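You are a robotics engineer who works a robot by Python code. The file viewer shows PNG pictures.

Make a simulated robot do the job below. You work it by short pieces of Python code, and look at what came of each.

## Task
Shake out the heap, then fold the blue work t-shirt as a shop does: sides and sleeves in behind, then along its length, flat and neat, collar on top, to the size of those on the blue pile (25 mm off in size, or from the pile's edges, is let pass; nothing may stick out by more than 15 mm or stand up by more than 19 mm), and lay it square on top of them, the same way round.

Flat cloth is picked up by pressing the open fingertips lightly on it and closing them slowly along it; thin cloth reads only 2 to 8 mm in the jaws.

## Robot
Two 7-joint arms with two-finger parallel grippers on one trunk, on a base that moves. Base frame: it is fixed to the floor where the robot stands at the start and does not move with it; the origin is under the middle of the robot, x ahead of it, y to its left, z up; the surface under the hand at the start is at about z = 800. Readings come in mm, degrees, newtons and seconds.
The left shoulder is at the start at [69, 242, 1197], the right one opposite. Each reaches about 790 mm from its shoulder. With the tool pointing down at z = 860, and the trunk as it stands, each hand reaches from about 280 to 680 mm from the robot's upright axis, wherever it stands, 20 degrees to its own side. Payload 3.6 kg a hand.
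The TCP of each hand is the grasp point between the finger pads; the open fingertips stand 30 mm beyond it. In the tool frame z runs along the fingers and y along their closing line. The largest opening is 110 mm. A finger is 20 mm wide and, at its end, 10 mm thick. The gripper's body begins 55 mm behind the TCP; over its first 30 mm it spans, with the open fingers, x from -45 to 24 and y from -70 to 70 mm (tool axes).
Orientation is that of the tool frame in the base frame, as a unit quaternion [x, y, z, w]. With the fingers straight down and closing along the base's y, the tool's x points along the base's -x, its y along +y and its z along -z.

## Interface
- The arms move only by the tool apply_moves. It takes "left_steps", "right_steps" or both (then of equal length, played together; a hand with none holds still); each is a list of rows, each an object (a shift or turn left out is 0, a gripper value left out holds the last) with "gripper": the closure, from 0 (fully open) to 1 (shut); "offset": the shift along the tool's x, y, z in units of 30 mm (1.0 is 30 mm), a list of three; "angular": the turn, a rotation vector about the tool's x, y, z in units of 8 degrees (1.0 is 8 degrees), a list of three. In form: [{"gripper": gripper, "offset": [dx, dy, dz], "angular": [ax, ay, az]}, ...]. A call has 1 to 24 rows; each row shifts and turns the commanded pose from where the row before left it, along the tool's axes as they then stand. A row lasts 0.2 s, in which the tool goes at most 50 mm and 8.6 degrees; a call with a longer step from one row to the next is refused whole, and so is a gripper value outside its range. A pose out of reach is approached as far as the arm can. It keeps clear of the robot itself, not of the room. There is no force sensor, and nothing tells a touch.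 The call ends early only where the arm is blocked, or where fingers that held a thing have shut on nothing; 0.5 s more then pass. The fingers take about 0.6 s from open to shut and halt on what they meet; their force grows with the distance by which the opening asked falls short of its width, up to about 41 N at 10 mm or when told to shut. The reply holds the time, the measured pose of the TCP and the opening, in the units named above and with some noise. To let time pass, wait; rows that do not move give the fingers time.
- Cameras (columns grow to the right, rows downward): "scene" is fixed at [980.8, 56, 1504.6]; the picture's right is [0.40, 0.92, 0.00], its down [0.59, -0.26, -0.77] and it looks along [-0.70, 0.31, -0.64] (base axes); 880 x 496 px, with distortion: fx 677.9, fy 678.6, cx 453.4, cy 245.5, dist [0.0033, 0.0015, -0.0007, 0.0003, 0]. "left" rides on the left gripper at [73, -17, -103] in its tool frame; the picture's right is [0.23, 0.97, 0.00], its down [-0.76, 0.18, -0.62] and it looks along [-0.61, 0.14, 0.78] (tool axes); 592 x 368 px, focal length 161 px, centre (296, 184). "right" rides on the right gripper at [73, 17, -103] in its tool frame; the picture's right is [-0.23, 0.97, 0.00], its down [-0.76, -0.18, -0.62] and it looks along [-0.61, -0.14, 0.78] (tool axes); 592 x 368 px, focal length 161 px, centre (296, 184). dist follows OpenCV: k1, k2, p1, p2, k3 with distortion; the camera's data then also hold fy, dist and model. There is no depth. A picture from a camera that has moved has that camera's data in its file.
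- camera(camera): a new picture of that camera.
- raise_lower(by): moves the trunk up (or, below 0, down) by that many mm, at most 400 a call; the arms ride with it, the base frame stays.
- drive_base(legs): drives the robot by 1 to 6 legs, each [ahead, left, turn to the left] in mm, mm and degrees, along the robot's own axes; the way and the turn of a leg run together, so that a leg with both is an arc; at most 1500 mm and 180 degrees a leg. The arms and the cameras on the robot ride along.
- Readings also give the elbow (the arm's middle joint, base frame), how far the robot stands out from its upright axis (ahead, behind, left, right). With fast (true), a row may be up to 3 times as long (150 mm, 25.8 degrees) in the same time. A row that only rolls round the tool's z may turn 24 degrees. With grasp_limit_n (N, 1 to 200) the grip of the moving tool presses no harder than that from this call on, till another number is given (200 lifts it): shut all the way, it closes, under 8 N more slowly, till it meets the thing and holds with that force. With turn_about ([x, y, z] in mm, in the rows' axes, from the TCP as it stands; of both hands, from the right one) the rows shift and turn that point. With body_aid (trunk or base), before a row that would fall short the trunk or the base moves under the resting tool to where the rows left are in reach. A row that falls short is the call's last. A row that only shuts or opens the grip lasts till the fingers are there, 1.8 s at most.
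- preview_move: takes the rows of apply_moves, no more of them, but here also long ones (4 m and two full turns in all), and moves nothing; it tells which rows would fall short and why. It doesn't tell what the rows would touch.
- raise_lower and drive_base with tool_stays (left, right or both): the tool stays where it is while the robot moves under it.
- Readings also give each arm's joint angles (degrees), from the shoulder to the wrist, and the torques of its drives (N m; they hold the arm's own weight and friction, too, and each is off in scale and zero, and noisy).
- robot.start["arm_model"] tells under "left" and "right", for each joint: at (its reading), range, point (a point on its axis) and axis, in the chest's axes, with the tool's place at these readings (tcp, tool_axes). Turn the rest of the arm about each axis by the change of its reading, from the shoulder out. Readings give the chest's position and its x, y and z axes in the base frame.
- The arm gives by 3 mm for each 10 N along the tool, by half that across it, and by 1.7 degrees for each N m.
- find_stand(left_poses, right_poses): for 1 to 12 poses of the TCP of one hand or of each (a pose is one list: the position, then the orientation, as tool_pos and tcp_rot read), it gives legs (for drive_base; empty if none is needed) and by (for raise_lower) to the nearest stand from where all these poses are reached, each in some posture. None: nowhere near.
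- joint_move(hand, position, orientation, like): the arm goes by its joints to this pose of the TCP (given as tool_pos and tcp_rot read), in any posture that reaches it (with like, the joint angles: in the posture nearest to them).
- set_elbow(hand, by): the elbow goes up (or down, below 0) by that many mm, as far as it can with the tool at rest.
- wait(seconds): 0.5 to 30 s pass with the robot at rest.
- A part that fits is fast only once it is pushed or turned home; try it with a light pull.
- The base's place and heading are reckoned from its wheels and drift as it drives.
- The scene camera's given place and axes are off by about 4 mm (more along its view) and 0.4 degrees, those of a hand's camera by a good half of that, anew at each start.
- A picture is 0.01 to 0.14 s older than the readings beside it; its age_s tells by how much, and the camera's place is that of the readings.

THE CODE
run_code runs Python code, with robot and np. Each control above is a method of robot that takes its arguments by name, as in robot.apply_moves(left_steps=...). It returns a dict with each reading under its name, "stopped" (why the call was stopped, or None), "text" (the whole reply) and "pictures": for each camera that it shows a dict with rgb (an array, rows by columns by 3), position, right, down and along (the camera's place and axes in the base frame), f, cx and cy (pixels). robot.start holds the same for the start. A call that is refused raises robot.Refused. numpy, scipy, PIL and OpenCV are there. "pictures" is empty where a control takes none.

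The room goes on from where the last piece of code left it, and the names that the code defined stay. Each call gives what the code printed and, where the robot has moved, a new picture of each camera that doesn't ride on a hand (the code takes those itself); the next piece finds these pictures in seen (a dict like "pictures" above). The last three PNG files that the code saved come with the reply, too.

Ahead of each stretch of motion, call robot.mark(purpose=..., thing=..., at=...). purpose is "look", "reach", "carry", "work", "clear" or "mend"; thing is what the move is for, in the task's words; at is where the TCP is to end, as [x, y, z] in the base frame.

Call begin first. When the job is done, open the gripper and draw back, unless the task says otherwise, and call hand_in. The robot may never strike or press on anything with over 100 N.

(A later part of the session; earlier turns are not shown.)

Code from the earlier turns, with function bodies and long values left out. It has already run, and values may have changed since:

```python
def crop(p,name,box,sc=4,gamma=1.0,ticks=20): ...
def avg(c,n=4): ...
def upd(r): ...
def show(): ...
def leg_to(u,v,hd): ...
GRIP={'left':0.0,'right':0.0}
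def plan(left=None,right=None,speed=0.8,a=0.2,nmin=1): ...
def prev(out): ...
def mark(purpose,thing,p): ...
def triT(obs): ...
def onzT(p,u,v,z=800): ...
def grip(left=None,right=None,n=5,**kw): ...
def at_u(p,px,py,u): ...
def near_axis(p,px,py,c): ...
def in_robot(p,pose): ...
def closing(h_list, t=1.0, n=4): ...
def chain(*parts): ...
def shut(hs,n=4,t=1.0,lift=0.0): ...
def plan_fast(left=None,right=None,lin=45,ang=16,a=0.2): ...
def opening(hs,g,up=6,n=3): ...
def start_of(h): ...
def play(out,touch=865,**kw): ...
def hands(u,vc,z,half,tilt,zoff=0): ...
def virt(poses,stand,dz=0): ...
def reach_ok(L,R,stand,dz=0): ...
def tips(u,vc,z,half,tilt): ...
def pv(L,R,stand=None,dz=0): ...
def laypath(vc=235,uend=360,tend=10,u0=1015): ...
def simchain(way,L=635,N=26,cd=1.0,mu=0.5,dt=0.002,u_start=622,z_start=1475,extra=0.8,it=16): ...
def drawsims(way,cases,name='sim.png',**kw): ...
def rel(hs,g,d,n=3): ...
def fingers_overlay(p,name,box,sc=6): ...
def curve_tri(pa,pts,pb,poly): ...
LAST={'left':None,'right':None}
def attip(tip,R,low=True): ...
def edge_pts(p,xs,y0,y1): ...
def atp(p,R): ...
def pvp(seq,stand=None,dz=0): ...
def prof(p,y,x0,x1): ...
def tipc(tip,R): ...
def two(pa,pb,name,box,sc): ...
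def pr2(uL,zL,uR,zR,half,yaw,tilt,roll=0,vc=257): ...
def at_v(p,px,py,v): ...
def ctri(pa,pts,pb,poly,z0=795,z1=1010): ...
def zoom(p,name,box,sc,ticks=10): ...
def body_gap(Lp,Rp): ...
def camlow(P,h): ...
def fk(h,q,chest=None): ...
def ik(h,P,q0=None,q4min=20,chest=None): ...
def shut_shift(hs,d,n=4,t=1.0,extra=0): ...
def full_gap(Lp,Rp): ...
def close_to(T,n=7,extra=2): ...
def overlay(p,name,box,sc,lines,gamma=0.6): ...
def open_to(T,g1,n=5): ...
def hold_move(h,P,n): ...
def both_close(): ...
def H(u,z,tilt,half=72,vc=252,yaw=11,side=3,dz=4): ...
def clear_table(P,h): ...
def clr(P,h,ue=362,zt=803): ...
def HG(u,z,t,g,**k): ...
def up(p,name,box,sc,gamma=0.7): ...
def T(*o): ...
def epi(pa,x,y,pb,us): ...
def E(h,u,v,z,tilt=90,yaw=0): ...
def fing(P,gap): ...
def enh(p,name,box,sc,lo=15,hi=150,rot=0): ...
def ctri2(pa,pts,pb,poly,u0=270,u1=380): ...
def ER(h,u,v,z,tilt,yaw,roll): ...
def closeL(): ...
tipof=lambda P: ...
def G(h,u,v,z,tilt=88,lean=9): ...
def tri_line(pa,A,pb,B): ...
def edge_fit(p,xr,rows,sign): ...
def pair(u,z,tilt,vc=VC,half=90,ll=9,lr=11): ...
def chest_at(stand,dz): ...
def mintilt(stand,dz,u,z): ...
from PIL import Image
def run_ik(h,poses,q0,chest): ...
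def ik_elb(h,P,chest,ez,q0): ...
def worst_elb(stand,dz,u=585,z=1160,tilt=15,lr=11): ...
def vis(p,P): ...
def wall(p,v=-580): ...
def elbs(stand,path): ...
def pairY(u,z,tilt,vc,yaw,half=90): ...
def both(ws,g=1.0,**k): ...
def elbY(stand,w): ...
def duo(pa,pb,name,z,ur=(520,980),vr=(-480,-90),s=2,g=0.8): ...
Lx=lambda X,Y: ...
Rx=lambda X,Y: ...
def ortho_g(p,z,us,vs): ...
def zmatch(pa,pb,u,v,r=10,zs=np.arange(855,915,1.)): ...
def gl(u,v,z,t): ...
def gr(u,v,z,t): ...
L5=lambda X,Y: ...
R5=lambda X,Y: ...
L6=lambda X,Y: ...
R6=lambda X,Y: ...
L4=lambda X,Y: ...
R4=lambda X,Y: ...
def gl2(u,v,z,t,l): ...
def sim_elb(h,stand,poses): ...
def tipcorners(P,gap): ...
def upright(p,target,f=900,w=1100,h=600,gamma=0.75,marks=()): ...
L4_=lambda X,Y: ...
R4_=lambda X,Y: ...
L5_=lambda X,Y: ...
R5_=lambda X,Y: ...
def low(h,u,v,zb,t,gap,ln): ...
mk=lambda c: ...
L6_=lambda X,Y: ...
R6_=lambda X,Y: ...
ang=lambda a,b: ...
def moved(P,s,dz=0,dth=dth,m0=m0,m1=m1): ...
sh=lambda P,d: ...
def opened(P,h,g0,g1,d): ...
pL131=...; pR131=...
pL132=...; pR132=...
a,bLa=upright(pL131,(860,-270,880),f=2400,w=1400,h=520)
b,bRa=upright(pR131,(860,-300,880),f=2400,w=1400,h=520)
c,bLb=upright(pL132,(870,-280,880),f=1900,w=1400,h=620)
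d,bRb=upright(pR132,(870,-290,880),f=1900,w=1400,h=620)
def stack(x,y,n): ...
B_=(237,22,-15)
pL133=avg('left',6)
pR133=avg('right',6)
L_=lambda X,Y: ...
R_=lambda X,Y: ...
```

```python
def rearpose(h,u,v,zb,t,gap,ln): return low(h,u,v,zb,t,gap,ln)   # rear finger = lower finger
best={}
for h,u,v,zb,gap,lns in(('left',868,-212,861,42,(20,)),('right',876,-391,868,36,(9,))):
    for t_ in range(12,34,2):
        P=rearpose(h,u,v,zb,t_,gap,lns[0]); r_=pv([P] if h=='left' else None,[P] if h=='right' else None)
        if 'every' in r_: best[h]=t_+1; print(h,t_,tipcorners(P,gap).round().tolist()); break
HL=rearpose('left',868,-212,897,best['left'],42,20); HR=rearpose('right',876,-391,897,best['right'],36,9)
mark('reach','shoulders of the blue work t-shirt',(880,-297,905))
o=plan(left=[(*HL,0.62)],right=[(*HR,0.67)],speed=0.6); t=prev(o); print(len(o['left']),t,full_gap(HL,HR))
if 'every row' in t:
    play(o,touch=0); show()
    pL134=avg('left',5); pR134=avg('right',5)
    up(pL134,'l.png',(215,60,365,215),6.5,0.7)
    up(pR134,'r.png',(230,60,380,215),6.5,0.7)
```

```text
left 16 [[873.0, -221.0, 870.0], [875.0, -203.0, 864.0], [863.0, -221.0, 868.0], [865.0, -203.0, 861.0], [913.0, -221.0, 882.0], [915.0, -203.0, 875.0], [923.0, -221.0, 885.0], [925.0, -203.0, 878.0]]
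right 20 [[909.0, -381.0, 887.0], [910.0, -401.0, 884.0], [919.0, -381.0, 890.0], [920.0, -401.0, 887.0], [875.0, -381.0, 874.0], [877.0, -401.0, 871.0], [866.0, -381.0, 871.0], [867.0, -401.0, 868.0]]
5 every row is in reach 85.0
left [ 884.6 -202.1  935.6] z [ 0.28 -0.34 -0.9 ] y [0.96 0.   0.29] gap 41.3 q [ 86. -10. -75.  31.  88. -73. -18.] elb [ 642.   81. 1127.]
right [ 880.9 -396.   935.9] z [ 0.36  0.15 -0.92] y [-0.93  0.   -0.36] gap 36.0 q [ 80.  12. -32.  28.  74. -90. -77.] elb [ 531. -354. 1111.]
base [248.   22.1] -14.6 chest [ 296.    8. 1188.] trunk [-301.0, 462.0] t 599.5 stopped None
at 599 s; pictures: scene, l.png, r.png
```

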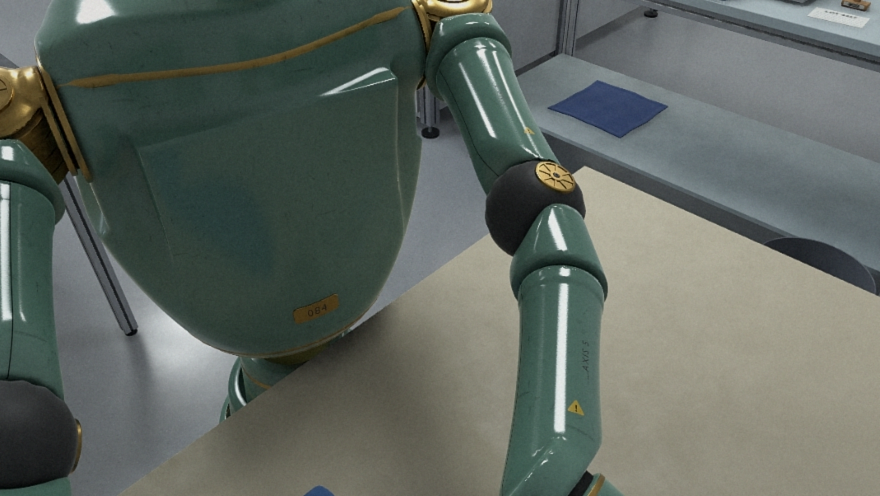

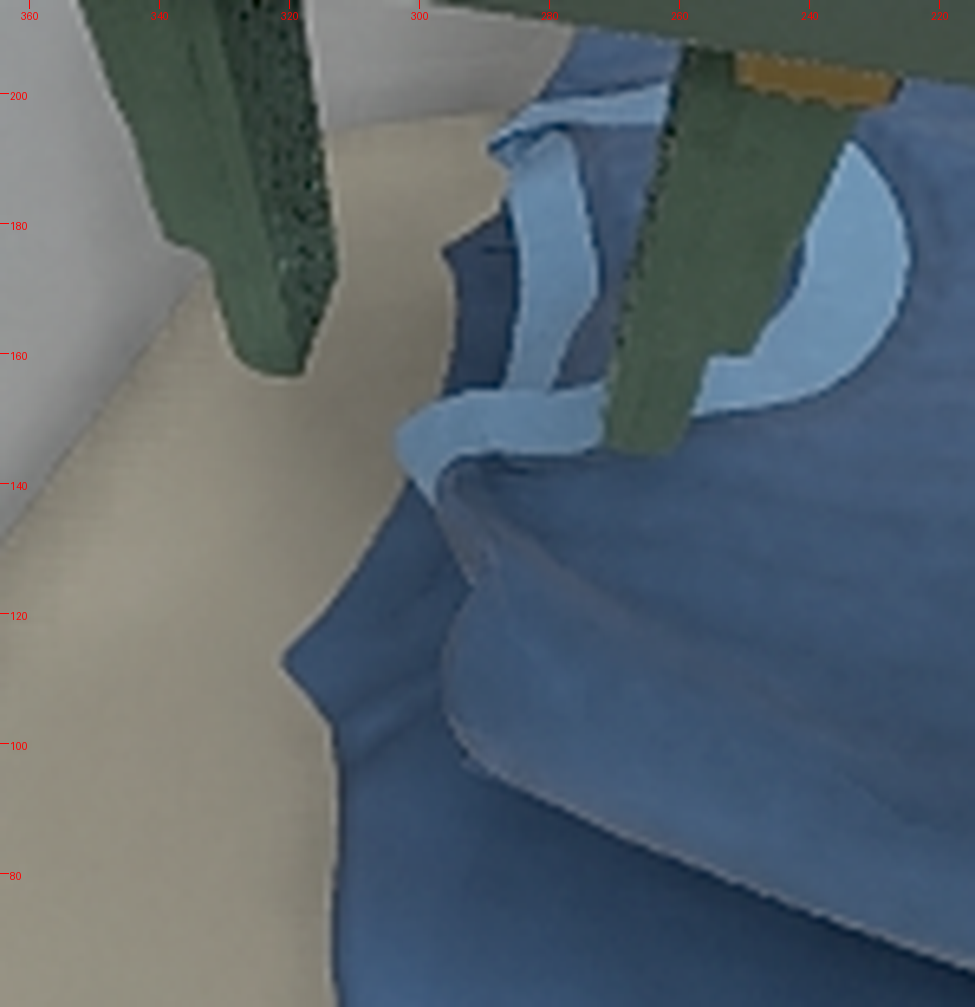

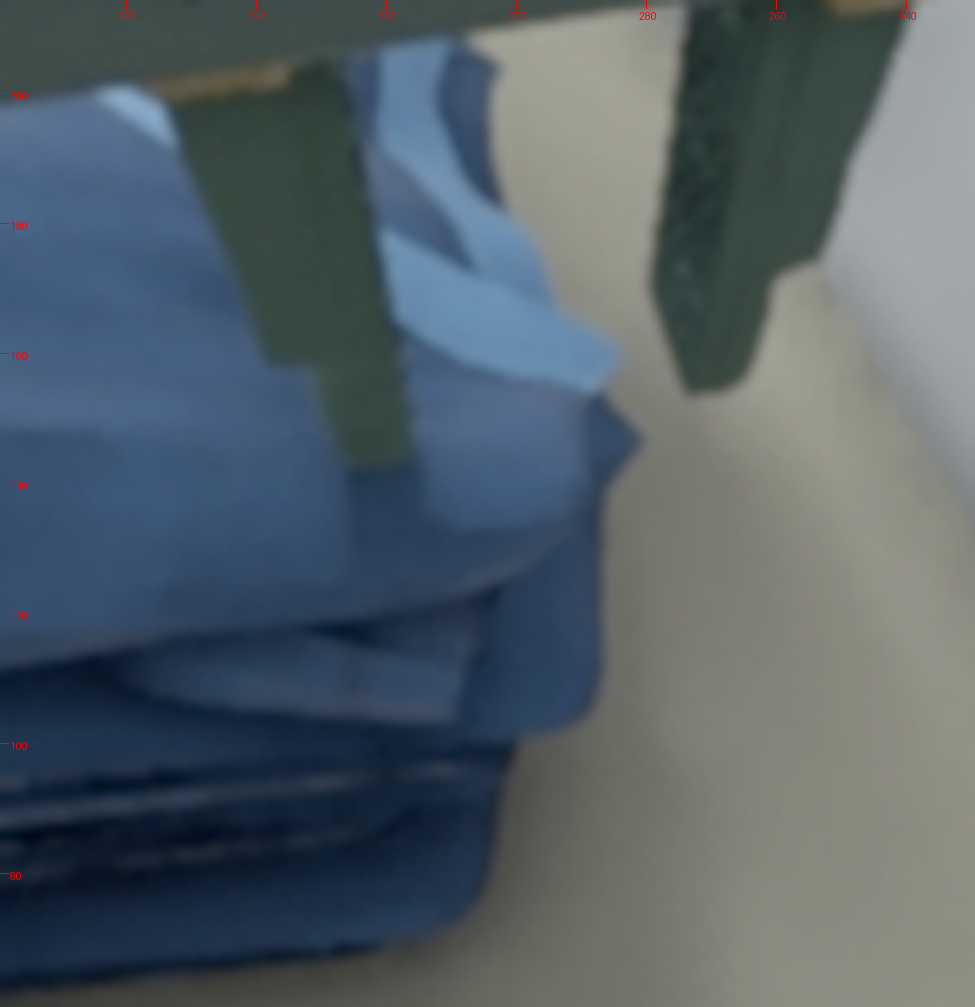

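```python
L4=lambda X,Y:(pL134,365-X/6.5-.5,215-Y/6.5-.5); R4=lambda X,Y:(pR134,380-X/6.5-.5,215-Y/6.5-.5)
print('L neck pt',T(L_(348,466),L4(395,437)),'pile neck',T(L_(316,542),L4(281,660)),'L shoulder',T(L_(386,620),L4(462,760)))
print('R neck base',T(R_(1091,592),R4(598,393)),'R neck pt',T(R_(1114,557),R4(625,350)),'hem',T(R_(998,778),R4(455,720)),'pile neck',T(R_(1129,577),R4(643,440)),'R sh',T(R_(1050,702),R4(540,560)))
tl,tr=best['left'],best['right']
DL=rearpose('left',868,-212,861.5,tl,42,20); DR=rearpose('right',876,-392,868,tr,36,9)
o=plan(left=[(*DL,0.62)],right=[(*DR,0.67)],speed=0.3,nmin=4); t=prev(o); print(len(o['left']),t)
if 'every row' in t:
    play(o,touch=0); show()
    pL135=avg('left',4); pR135=avg('right',4)
    up(pL135,'l.png',(215,80,365,215),6.5,0.7)
    up(pR135,'r.png',(230,80,380,215),6.5,0.7)
```

```text
L neck pt ([916.0, -236.0, 875.0], [0.8, 0.8]) pile neck ([941.0, -214.0, 839.0], [0.2, 0.2]) L shoulder ([892.0, -179.0, 869.0], [0.8, 0.8])
R neck base ([916.0, -376.0, 884.0], [0.4, 0.4]) R neck pt ([928.0, -361.0, 880.0], [0.2, 0.2]) hem ([886.0, -423.0, 868.0], [0.1, 0.1]) pile neck ([948.0, -356.0, 844.0], [0.6, 0.6]) R sh ([898.0, -408.0, 883.0], [0.8, 0.8])
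4 every row is in reach
right off by [-0.8  0.2  2. ]
left [ 885.2 -201.4  901.7] z [ 0.27 -0.35 -0.9 ] y [ 0.96 -0.    0.29] gap 41.3 q [ 84. -14. -75.  23.  86. -68. -25.] elb [ 630.   67. 1115.]
right [ 881.4 -396.5  909.2] z [ 0.35  0.16 -0.92] y [-0.94  0.   -0.35] gap 36.0 q [ 84.   7. -30.  11.  70. -82. -88.] elb [ 545. -333. 1132.]
base [248.   22.1] -14.6 chest [ 296.    8. 1187.] trunk [-301.0, 462.0] t 600.6 stopped None
at 601 s; pictures: scene, l.png, r.png
```

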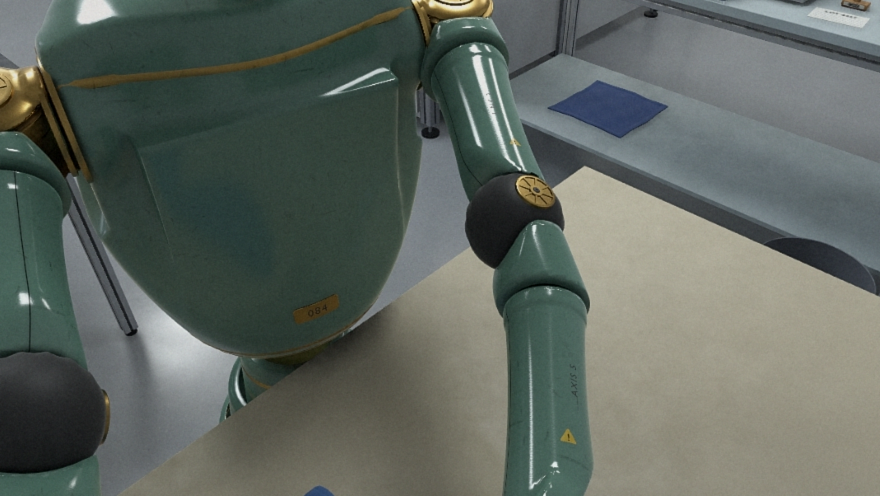

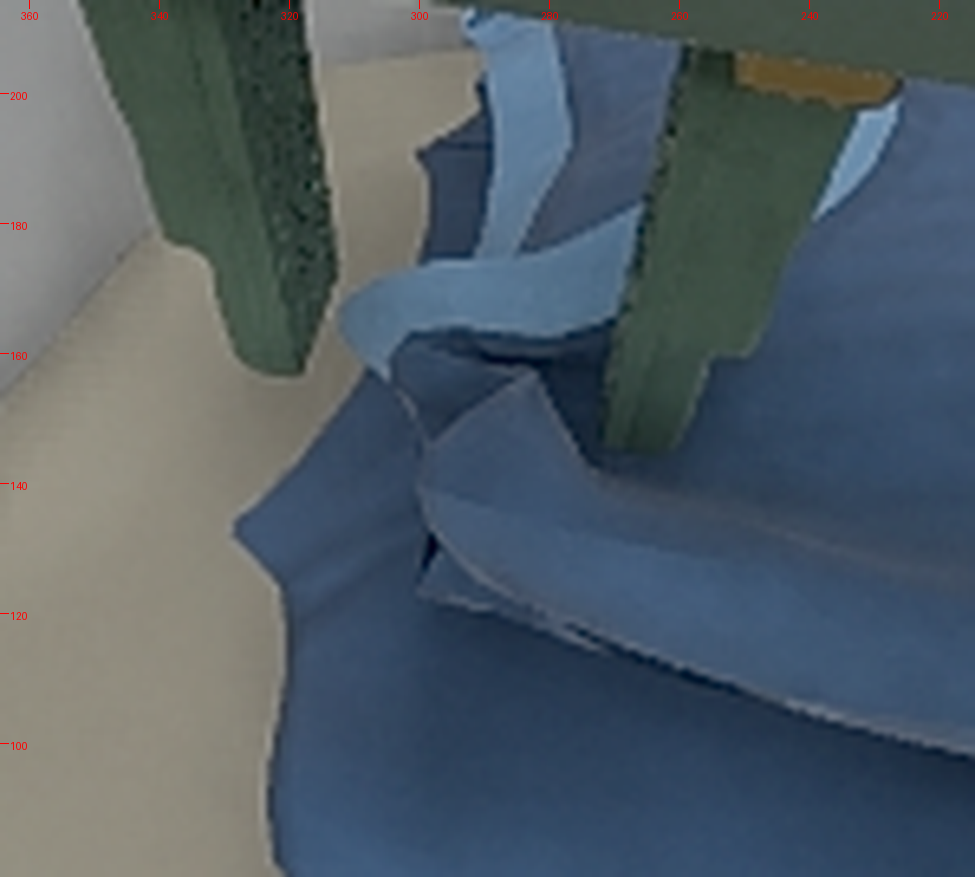

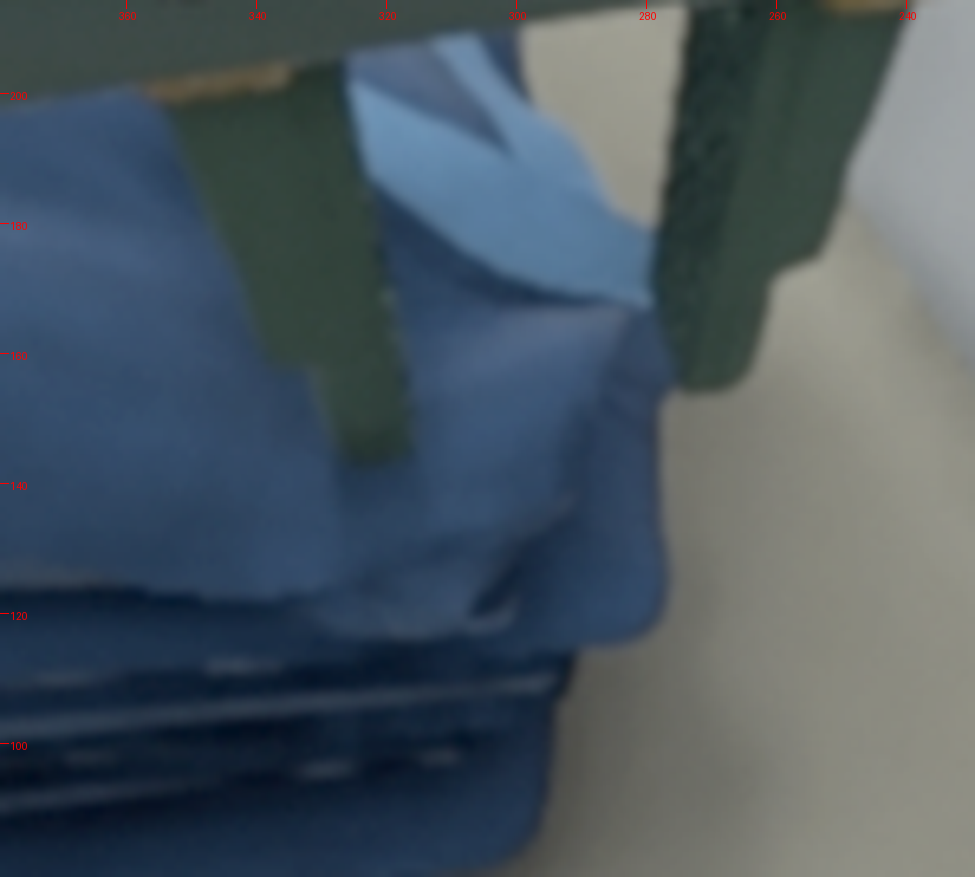

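```python
CL=rearpose('left',871,-212,860,14,3,20); CR=rearpose('right',879,-392,866.5,19,3,9)
mark('work','collar half of the blue work t-shirt',(890,-300,915))
o=chain(lambda:close_to({'left':CL,'right':CR},n=6,extra=2),
        lambda:plan(left=[(*sh(rearpose('left',871,-212,860,16,3,19),(0,0,24)),1.0)],right=[(*sh(rearpose('right',879,-392,866.5,20,3,9),(0,0,22)),1.0)],speed=0.3,nmin=3))
t=prev(o); print(len(o['left']),t)
if 'every row' in t:
    play(o,touch=0); show()
    pL136=avg('left',4); pR136=avg('right',4)
    up(pL136,'l.png',(190,50,370,215),6,0.7)
    up(pR136,'r.png',(225,50,405,215),6,0.7)
```

```text
11 every row is in reach
right off by [ 1.5 -0.  -1.3]
left [ 868.8 -202.2  917.5] z [ 0.26 -0.32 -0.91] y [0.96 0.   0.28] gap 2.4 q [ 84.  -9. -76.  36.  86. -74. -13.] elb [ 643.   88. 1114.]
right [ 869.9 -396.7  920.4] z [ 0.34  0.15 -0.93] y [-0.94  0.   -0.34] gap 2.4 q [ 76.  14. -34.  34.  76. -93. -74.] elb [ 522. -364. 1092.]
base [248.   22.1] -14.6 chest [ 296.    8. 1187.] trunk [-301.0, 462.0] t 603.7 stopped None
at 604 s; pictures: scene, l.png, r.png
```

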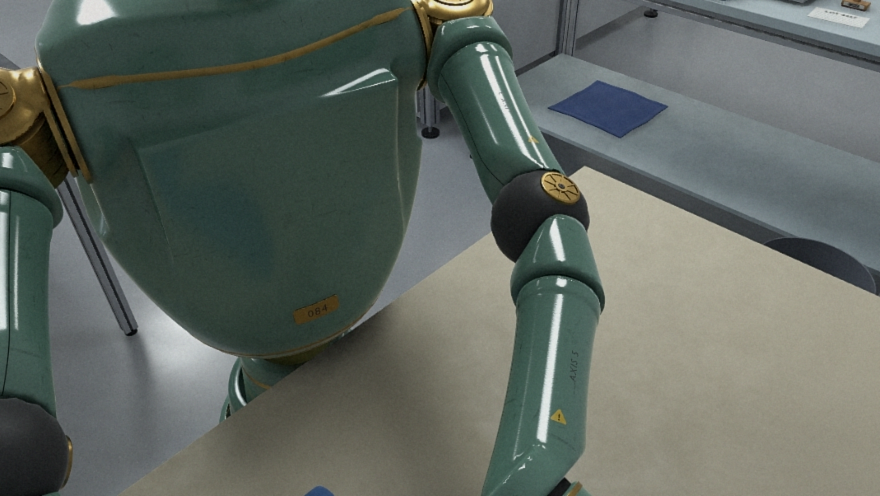

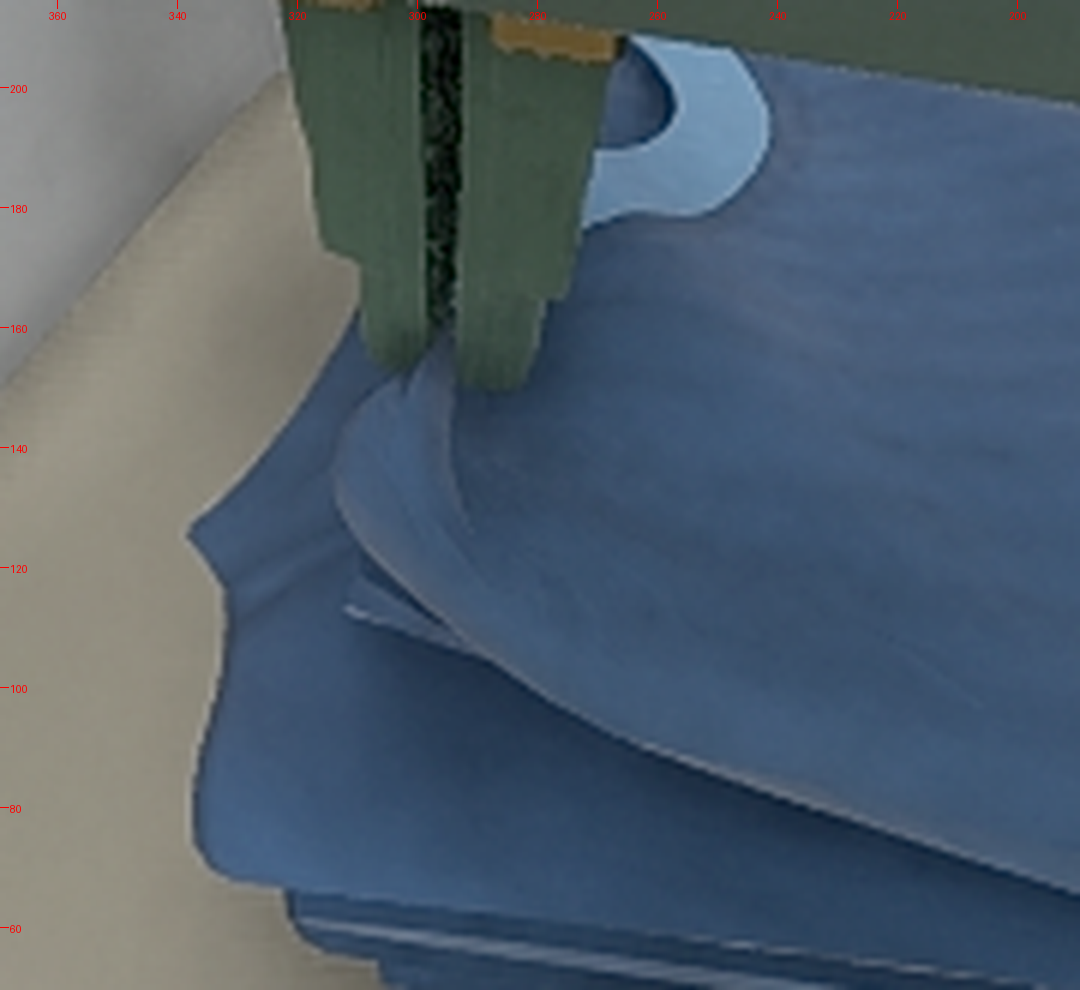

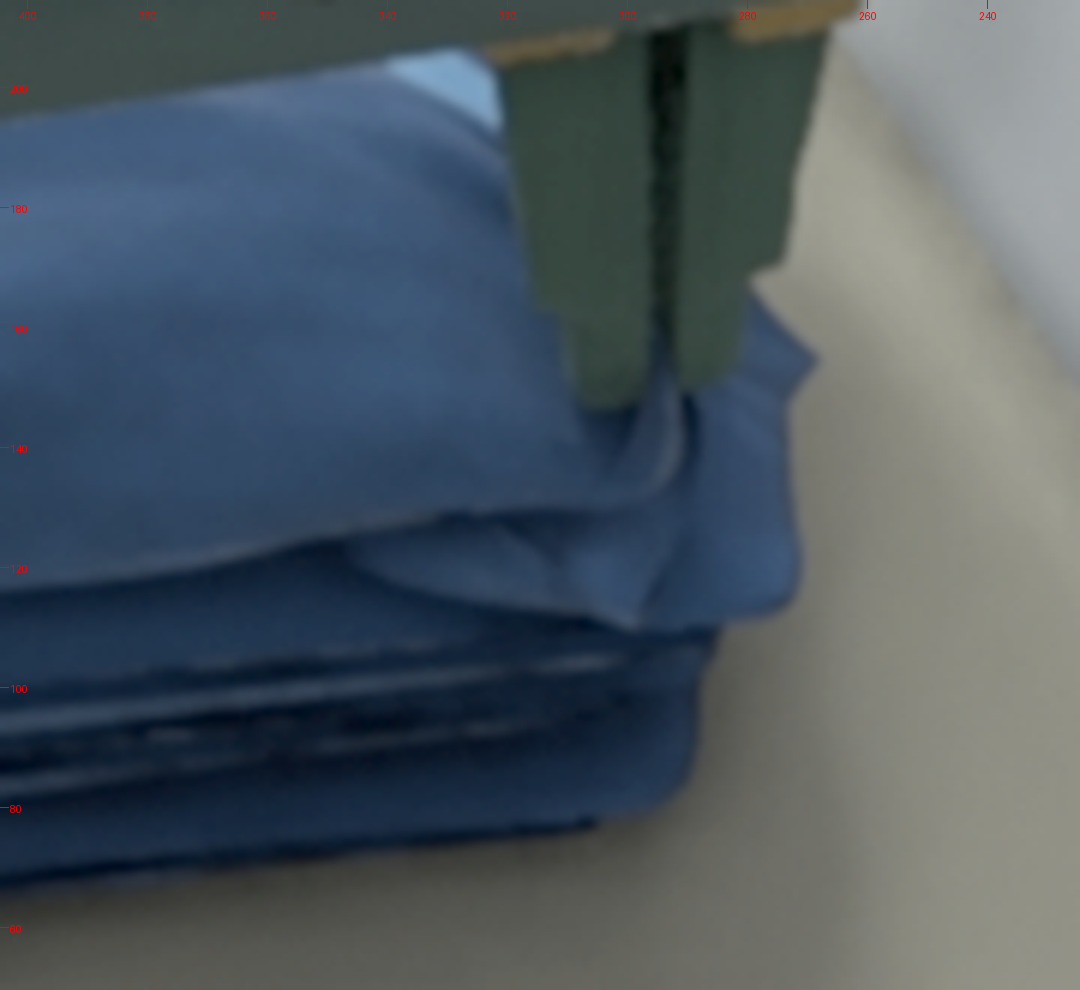

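```python
o=plan(left=[(*gl2(897,-206,889,22,19),1.0)],right=[(*gr(895,-402,892,25),1.0)],speed=0.15,nmin=4)
t=prev(o); print(len(o['left']),t)
if 'every row' in t:
    play(o,touch=0); show()
    pL137=avg('left',4); pR137=avg('right',4); pS137=avg('scene',2)
    up(pL137,'l.png',(40,0,370,260),4,0.7)
    up(pR137,'r.png',(225,0,555,260),4,0.7)
    crop(pS137,'s.png',(270,446,390,496),8,0.8)
```

```text
5 every row is in reach
left [ 886.4 -197.3  915.7] z [ 0.35 -0.33 -0.88] y [ 0.93 -0.    0.37] gap 2.4 q [ 84.  -7. -81.  37.  82. -68. -14.] elb [ 647.   95. 1115.]
right [ 882.3 -406.3  918.5] z [ 0.42  0.16 -0.89] y [-0.91  0.   -0.42] gap 2.8 q [ 77.  14. -33.  31.  74. -84. -80.] elb [ 522. -364. 1095.]
base [248.   22.1] -14.6 chest [ 296.    8. 1188.] trunk [-301.0, 462.0] t 606.0 stopped None
at 606 s; pictures: scene, l.png, r.png, s.png
```

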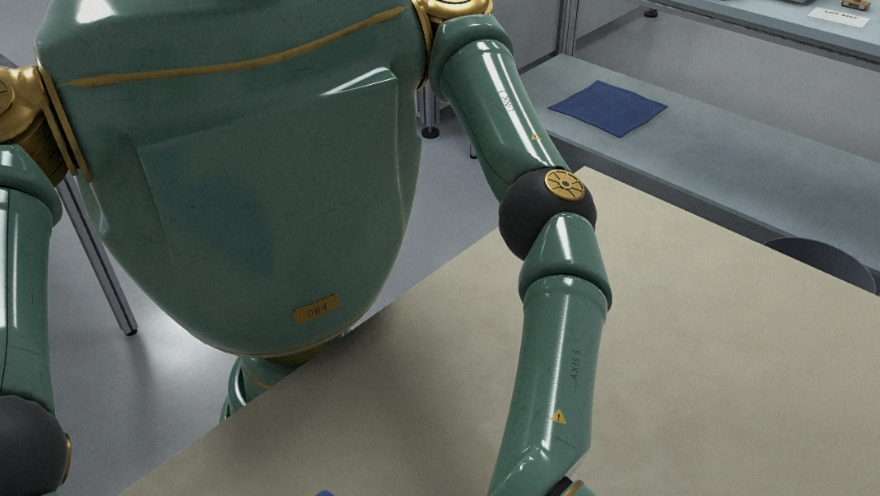

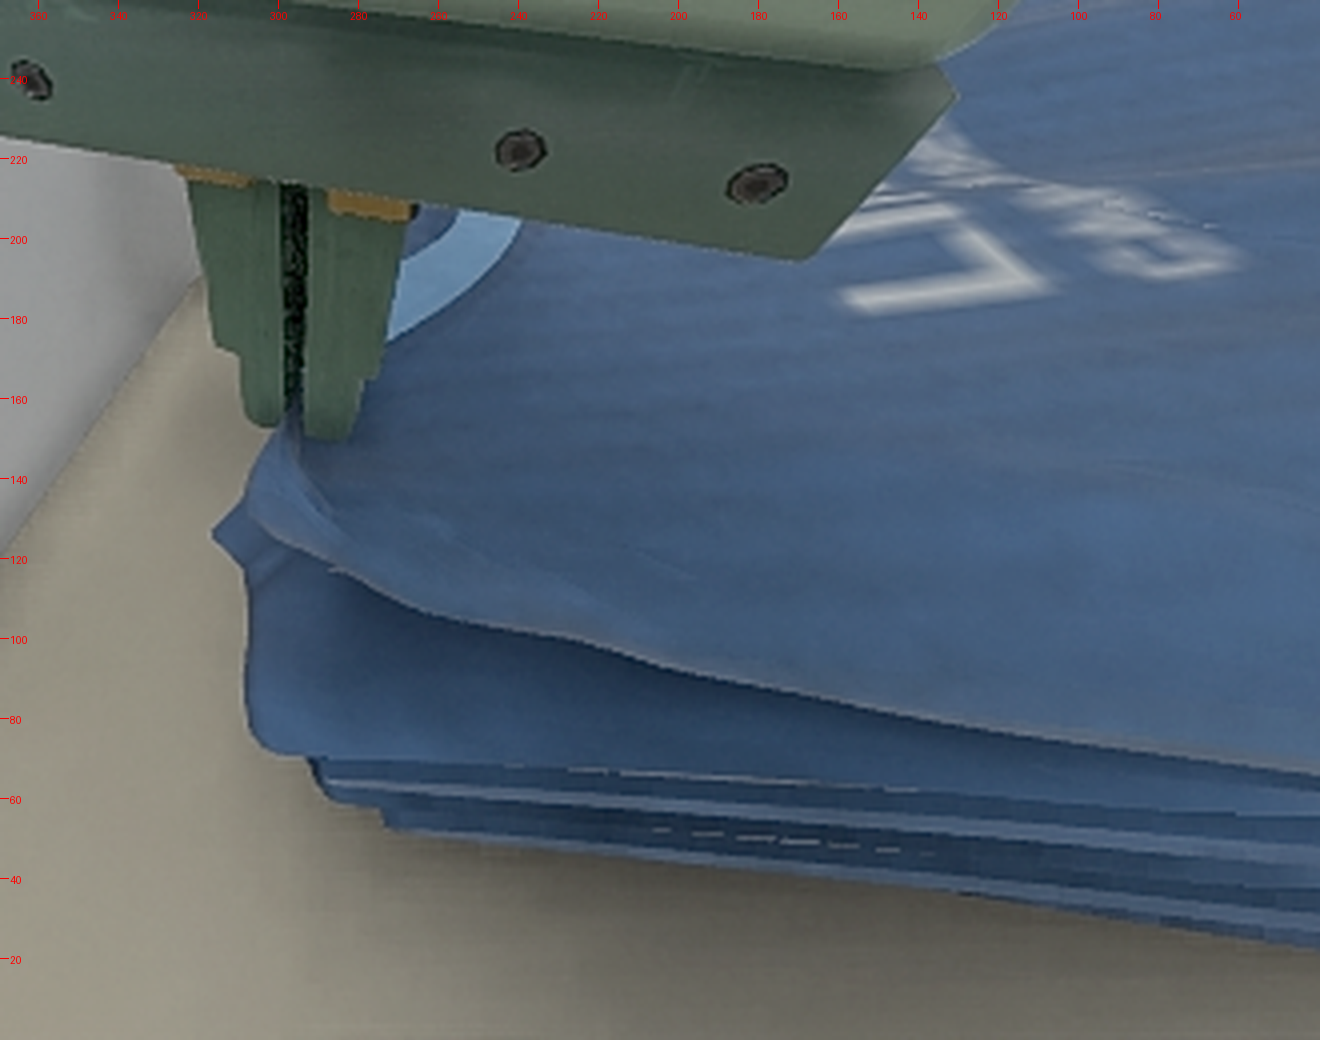

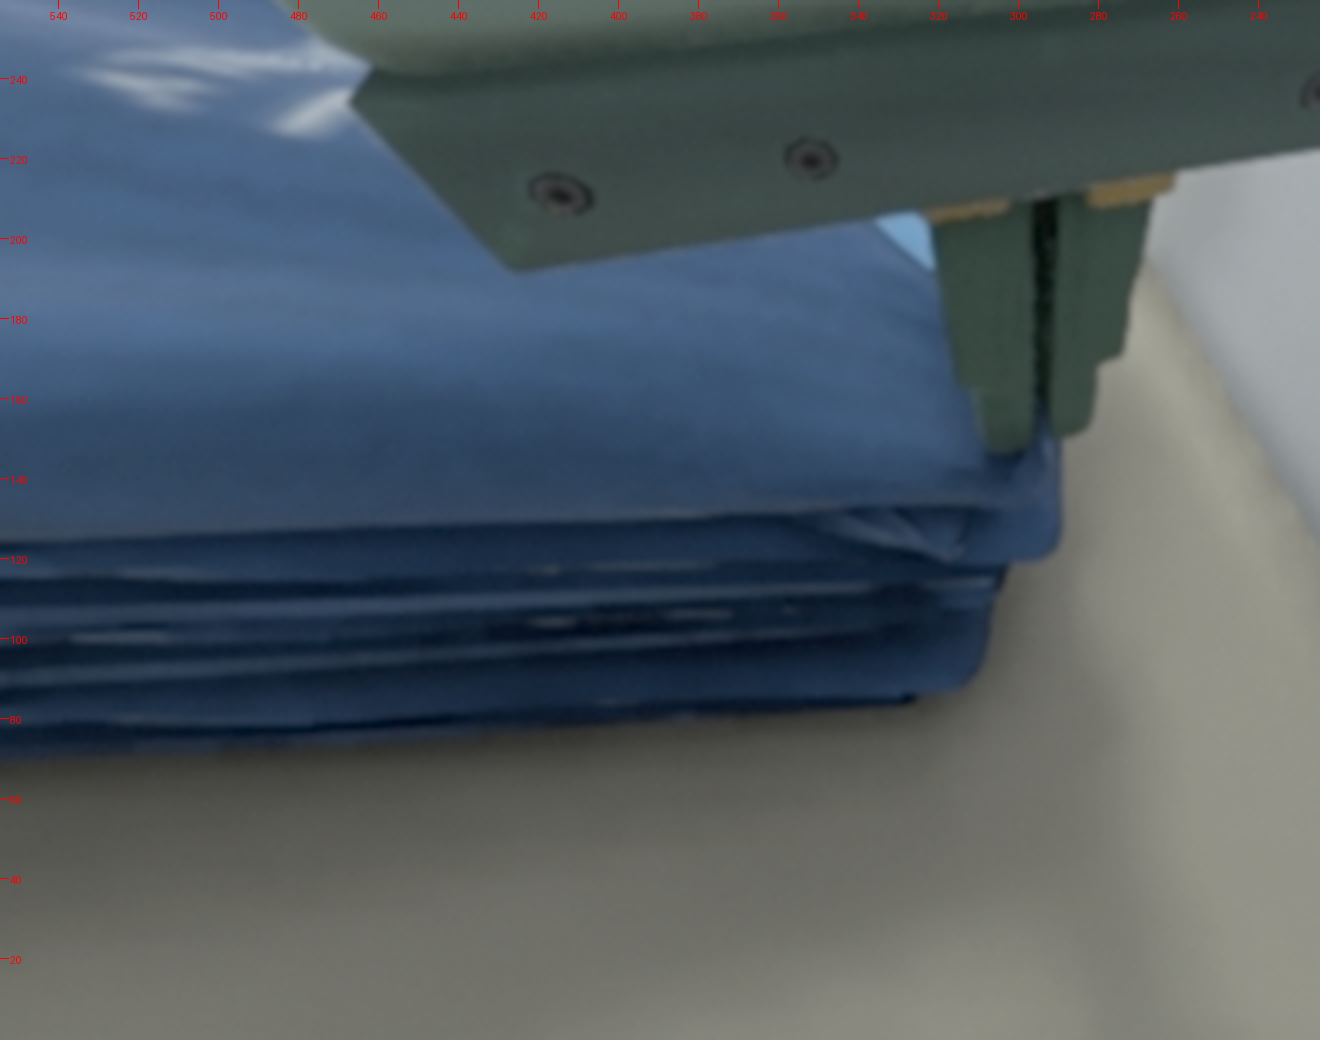

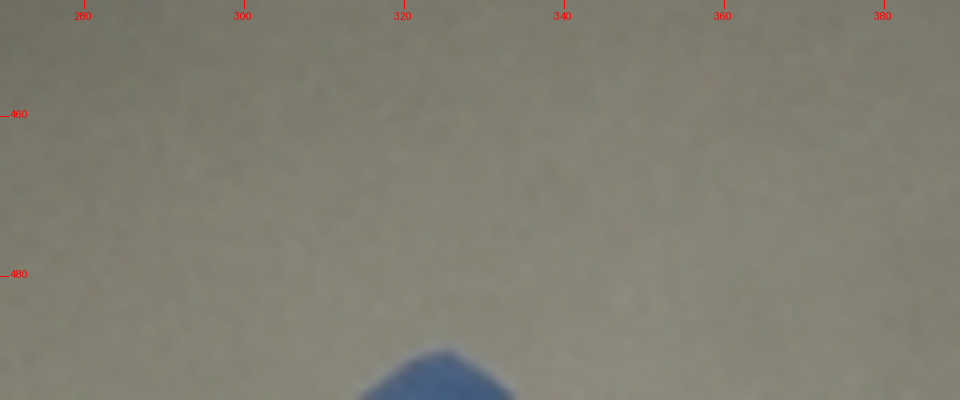

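```python
La=lambda X,Y:(pL137,370-X/4-.5,260-Y/4-.5); Ra=lambda X,Y:(pR137,555-X/4-.5,260-Y/4-.5)
print('C',onzT(*La(1232,263),886).round(),'was 708,-226 | Y',onzT(*Ra(85,72),897).round(),'was 709,-352')
mark('clear','collar half of the blue work t-shirt',(850,-284,1060))
GRIP['left']=GRIP['right']=0.96
OL=rearpose('left',897,-206,876,27,30,19); OR=rearpose('right',894,-402,882,29,30,9)
SL=rearpose('left',920,-206,876,35,30,18); SR=rearpose('right',914,-402,882,37,30,9)
V=pairY(850,1035,24,-286,1)
o=chain(lambda:open_to({'left':OL,'right':OR},0.727,n=4),
        lambda:plan(left=[(*SL,0.727)],right=[(*SR,0.727)],speed=0.25,nmin=3),
        lambda:plan(left=[(*sh(SL,(0,0,40)),0.65),(*V[0],0.1)],right=[(*sh(SR,(0,0,40)),0.65),(*V[1],0.1)],speed=0.65))
t=prev(o); print(len(o['left']),t)
if 'every row' in t:
    play(o); show()
    pL138=avg('left',6); pR138=avg('right',6)
    up(pL138,'l.png',(0,0,360,230),4,0.8)
    up(pR138,'r.png',(232,0,592,230),4,0.8)
    duo(pL138,pR138,'o.png',875,ur=(530,980))
else: GRIP['left']=GRIP['right']=1.0
```

```text
C [ 729. -223.  886.] was 708,-226 | Y [ 720. -348.  897.] was 709,-352
14 every row is in reach
left [ 836.7 -190.6 1062.1] z [ 0.4  -0.15 -0.9 ] y [0.91 0.02 0.41] gap 99.0 q [  99.   -4.  -80.   57.   96. -101.   16.] elb [ 662.  109. 1194.]
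right [ 840.1 -383.5 1061.6] z [ 0.39  0.2  -0.9 ] y [-0.91 -0.02 -0.4 ] gap 98.7 q [  78.   22.  -30.   60.   93. -119.  -50.] elb [ 505. -402. 1108.]
base [248.   22.1] -14.6 chest [ 296.    8. 1187.] trunk [-301.0, 462.0] t 609.4 stopped None
at 609 s; pictures: scene, l.png, r.png, o.png
```

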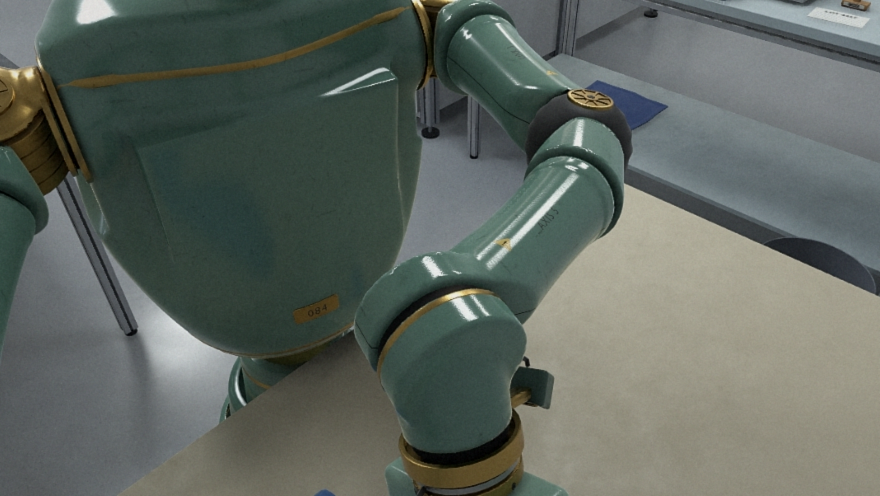

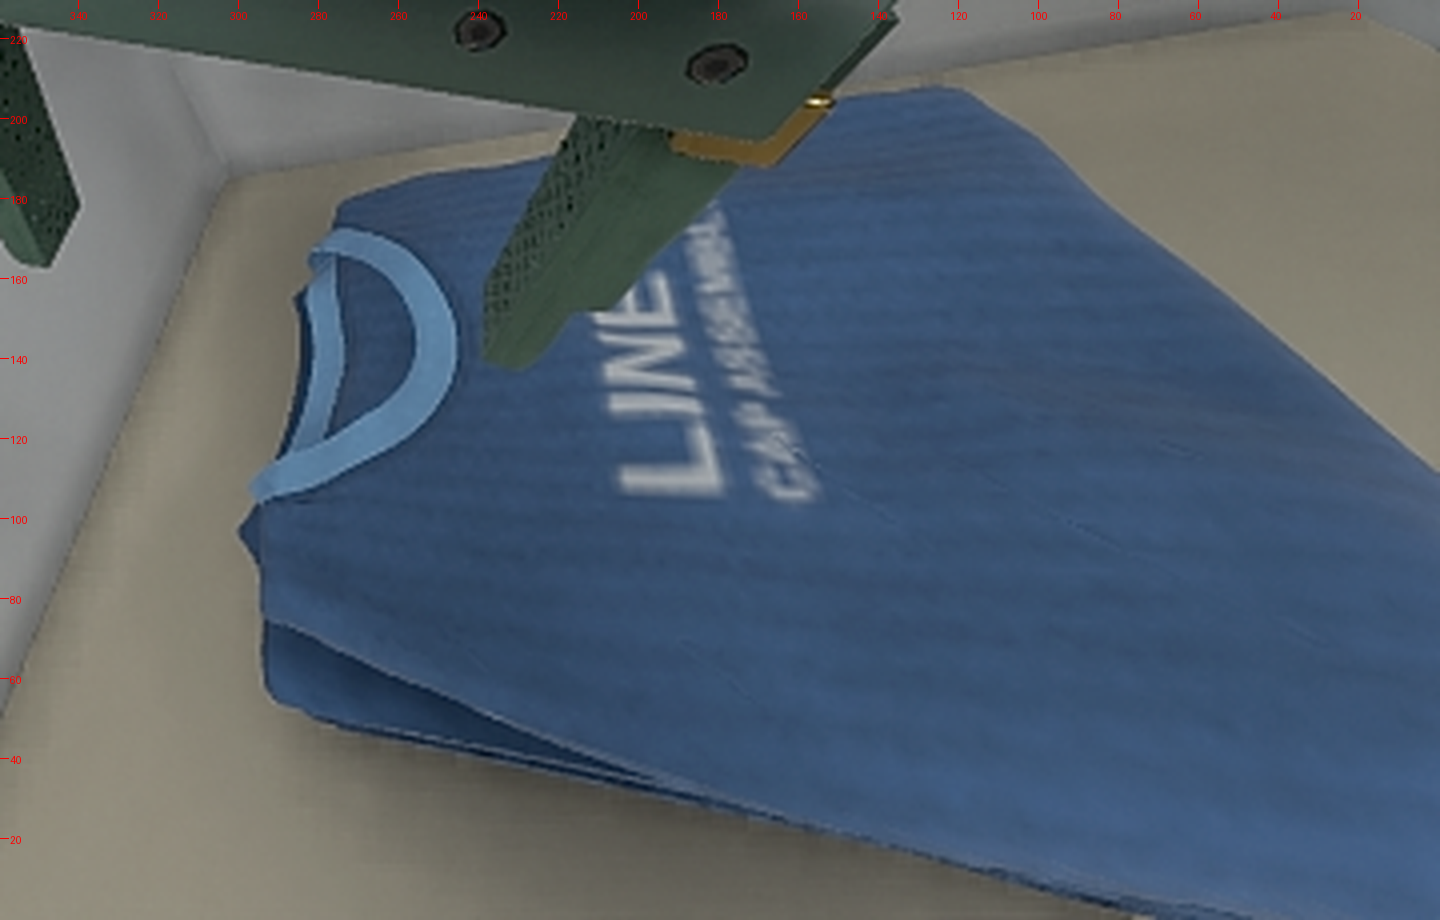

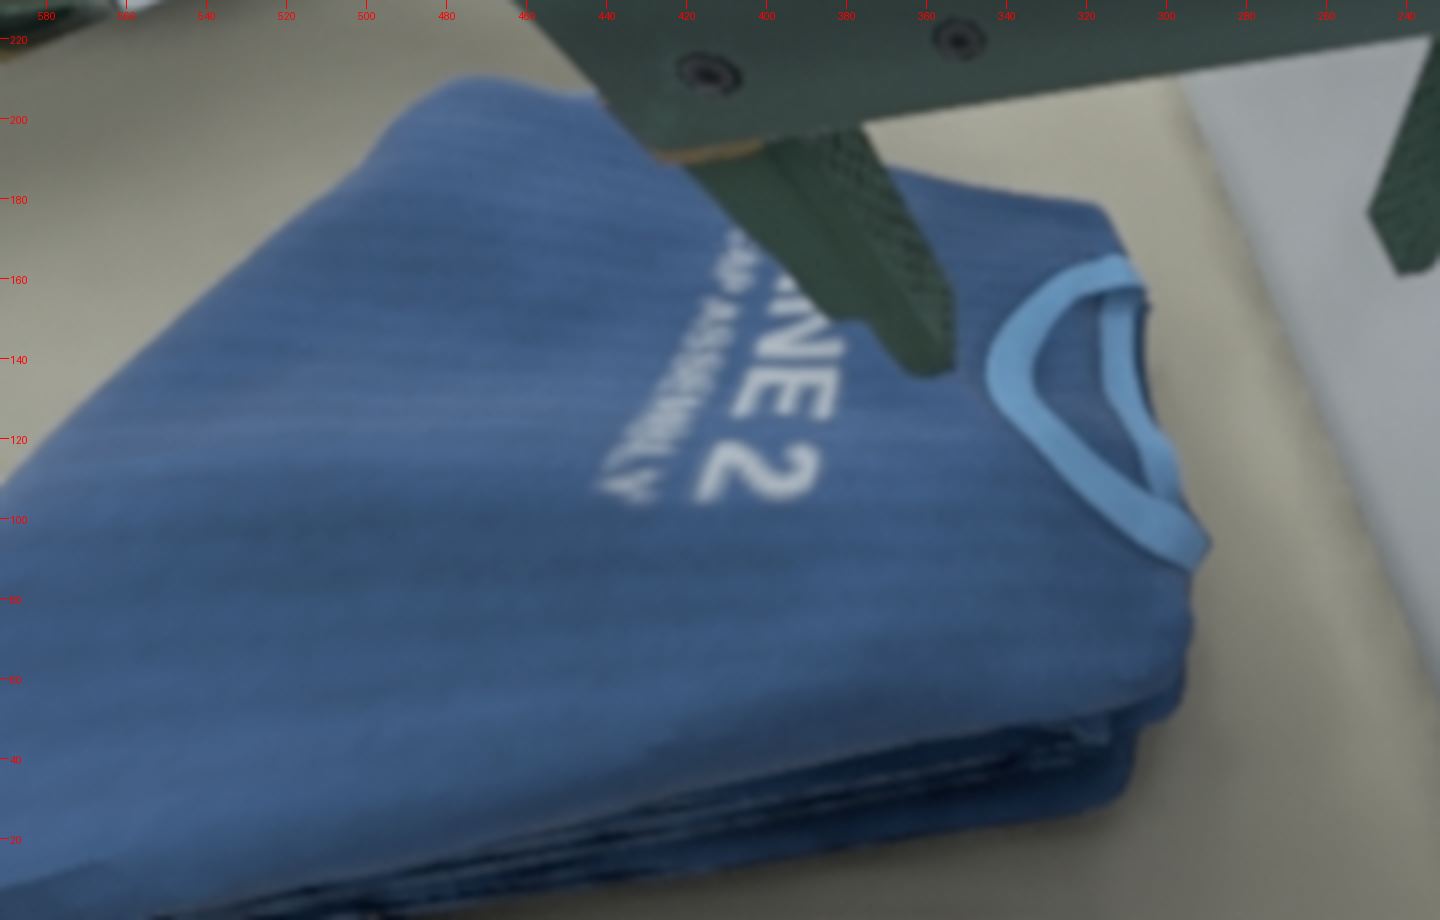

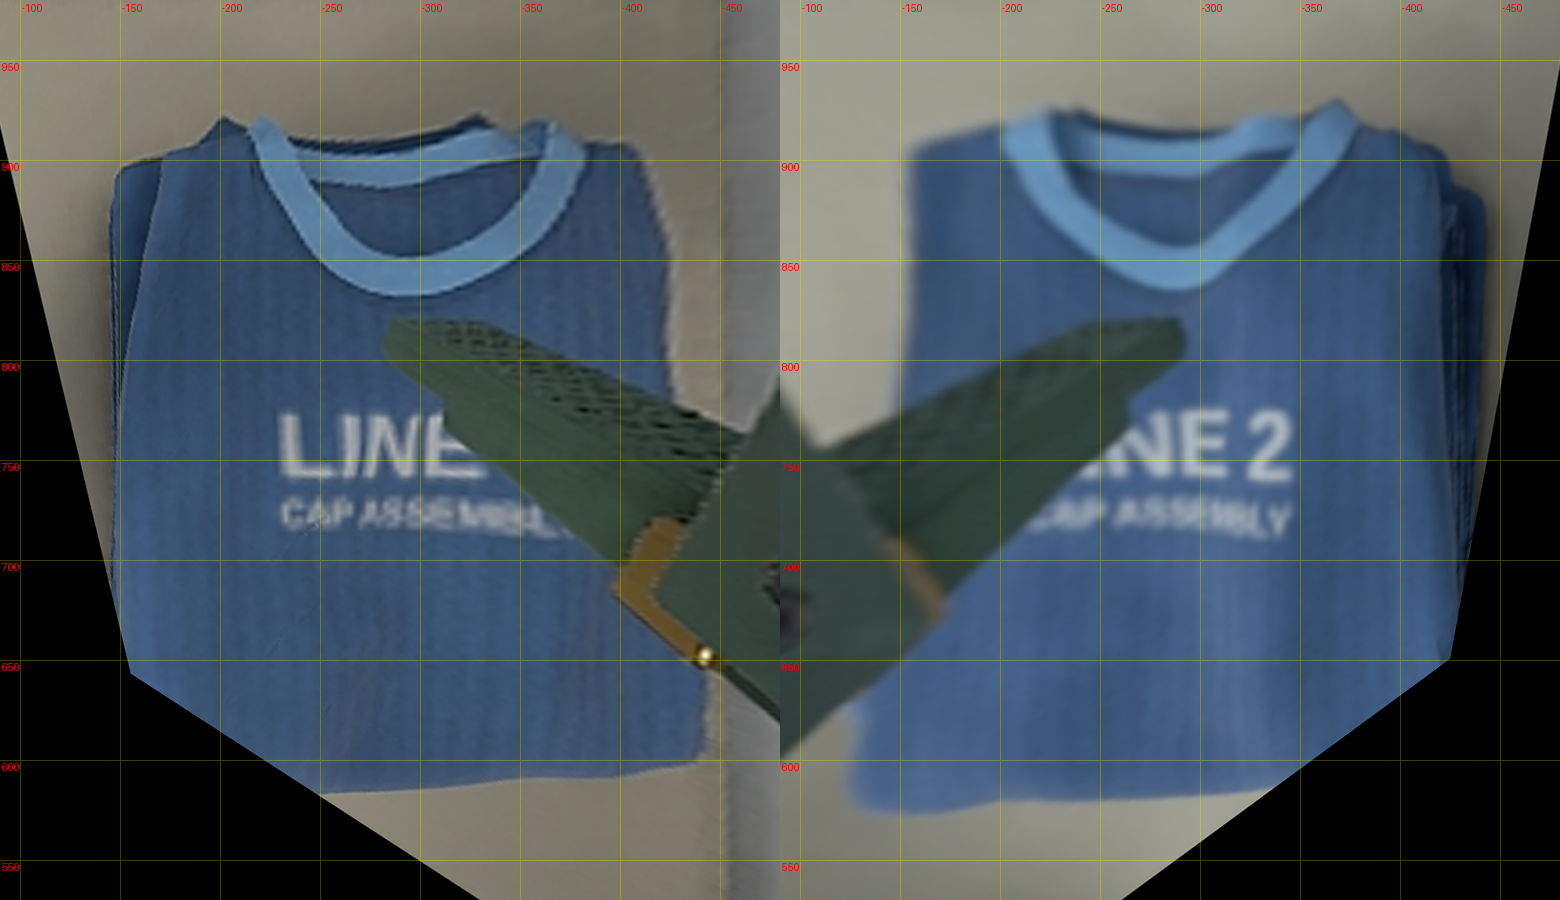

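```python
L_=lambda X,Y:(pL138,360-X/4-.5,230-Y/4-.5); R_=lambda X,Y:(pR138,592-X/4-.5,230-Y/4-.5)
for nm,*obs in [('pile L neck',L_(238,530),R_(1152,305)),('L neck pt',L_(251,484),R_(1143,287)),('R neck pt',L_(309,256),R_(1212,541)),
   ('L neck base',L_(258,502),R_(1126,256)),('R neck base',L_(330,229),R_(1193,572)),('L shoulder',L_(264,618),R_(1100,205)),('R shoulder',L_(340,205),R_(1178,680)),
   ('back neck seam',L_(344,355),R_(1104,370)),('front neck',L_(458,345),R_(986,372)),('front neck in',L_(416,345),R_(1033,372))]:
    print(nm,T(*obs))
print('pile corners',onzT(*L_(270,700),852).round(),onzT(*R_(1178,712),857).round(),'hem R',onzT(*R_(1110,742),868).round(),'rim',onzT(*R_(1105,708),878).round())
for u in(758,724):
    print(u,[(v,)+zmatch(pL138,pR138,u,v,12,np.arange(872,912,1.)) for v in range(-246,-360,-16)])
pS138=avg('scene',3); crop(pS138,'s.png',(295,476,355,496),16,0.8)
for xy in((400,115),(440,83),(475,75),(520,83)): print(xy,T((pS138,325,489.5),R_(*xy)),[at_v(*R_(*xy),v).round().tolist() for v in(-153,-162)])
for xy in((880,92),(950,86),(1040,137)): print(xy,[at_v(*L_(*xy),v).round().tolist() for v in(-390,-410,-425)])
```

```text
pile L neck ([939.0, -213.0, 846.0], [2.1, 2.1])
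L neck pt ([924.0, -223.0, 873.0], [1.1, 1.1])
R neck pt ([928.0, -368.0, 871.0], [4.8, 4.8])
L neck base ([912.0, -210.0, 884.0], [0.6, 0.6])
R neck base ([913.0, -382.0, 878.0], [4.0, 4.0])
L shoulder ([899.0, -169.0, 886.0], [1.6, 1.6])
R shoulder ([909.0, -412.0, 867.0], [1.1, 1.1])
back neck seam ([889.0, -288.0, 879.0], [2.5, 2.5])
front neck ([833.0, -292.0, 879.0], [1.7, 1.7])
front neck in ([853.0, -292.0, 880.0], [2.6, 2.6])
pile corners [ 903. -151.  852.] [ 911. -420.  857.] hem R [ 880. -427.  868.] rim [ 876. -420.  878.]
758 [(-246, 902.0, 0.49), (-262, 879.0, 0.41), (-278, 885.0, 0.48), (-294, 883.0, 0.77), (-310, 882.0, 0.85), (-326, 896.0, 0.58), (-342, 878.0, 0.43), (-358, 898.0, 0.84)]
724 [(-246, 886.0, 0.96), (-262, 884.0, 0.94), (-278, 882.0, 0.95), (-294, 881.0, 0.98), (-310, 884.0, 0.96), (-326, 891.0, 0.96), (-342, 888.0, 0.7), (-358, 885.0, 0.59)]
(400, 115) ([569.0, -152.0, 864.0], [3.7, 3.7]) [[565.0, -153.0, 865.0], [571.0, -162.0, 873.0]]
(440, 83) ([588.0, -160.0, 893.0], [0.2, 0.2]) [[584.0, -153.0, 888.0], [589.0, -162.0, 895.0]]
(475, 75) ([599.0, -163.0, 904.0], [4.1, 4.1]) [[597.0, -153.0, 896.0], [603.0, -162.0, 902.0]]
(520, 83) ([608.0, -163.0, 906.0], [11.1, 11.1]) [[613.0, -153.0, 895.0], [618.0, -162.0, 902.0]]
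(880, 92) [[651.0, -390.0, 916.0], [642.0, -410.0, 901.0], [635.0, -425.0, 889.0]]
(950, 86) [[629.0, -390.0, 914.0], [618.0, -410.0, 899.0], [610.0, -425.0, 887.0]]
(1040, 137) [[595.0, -390.0, 881.0], [582.0, -410.0, 863.0], [572.0, -425.0, 849.0]]
at 609 s; pictures: s.png
```

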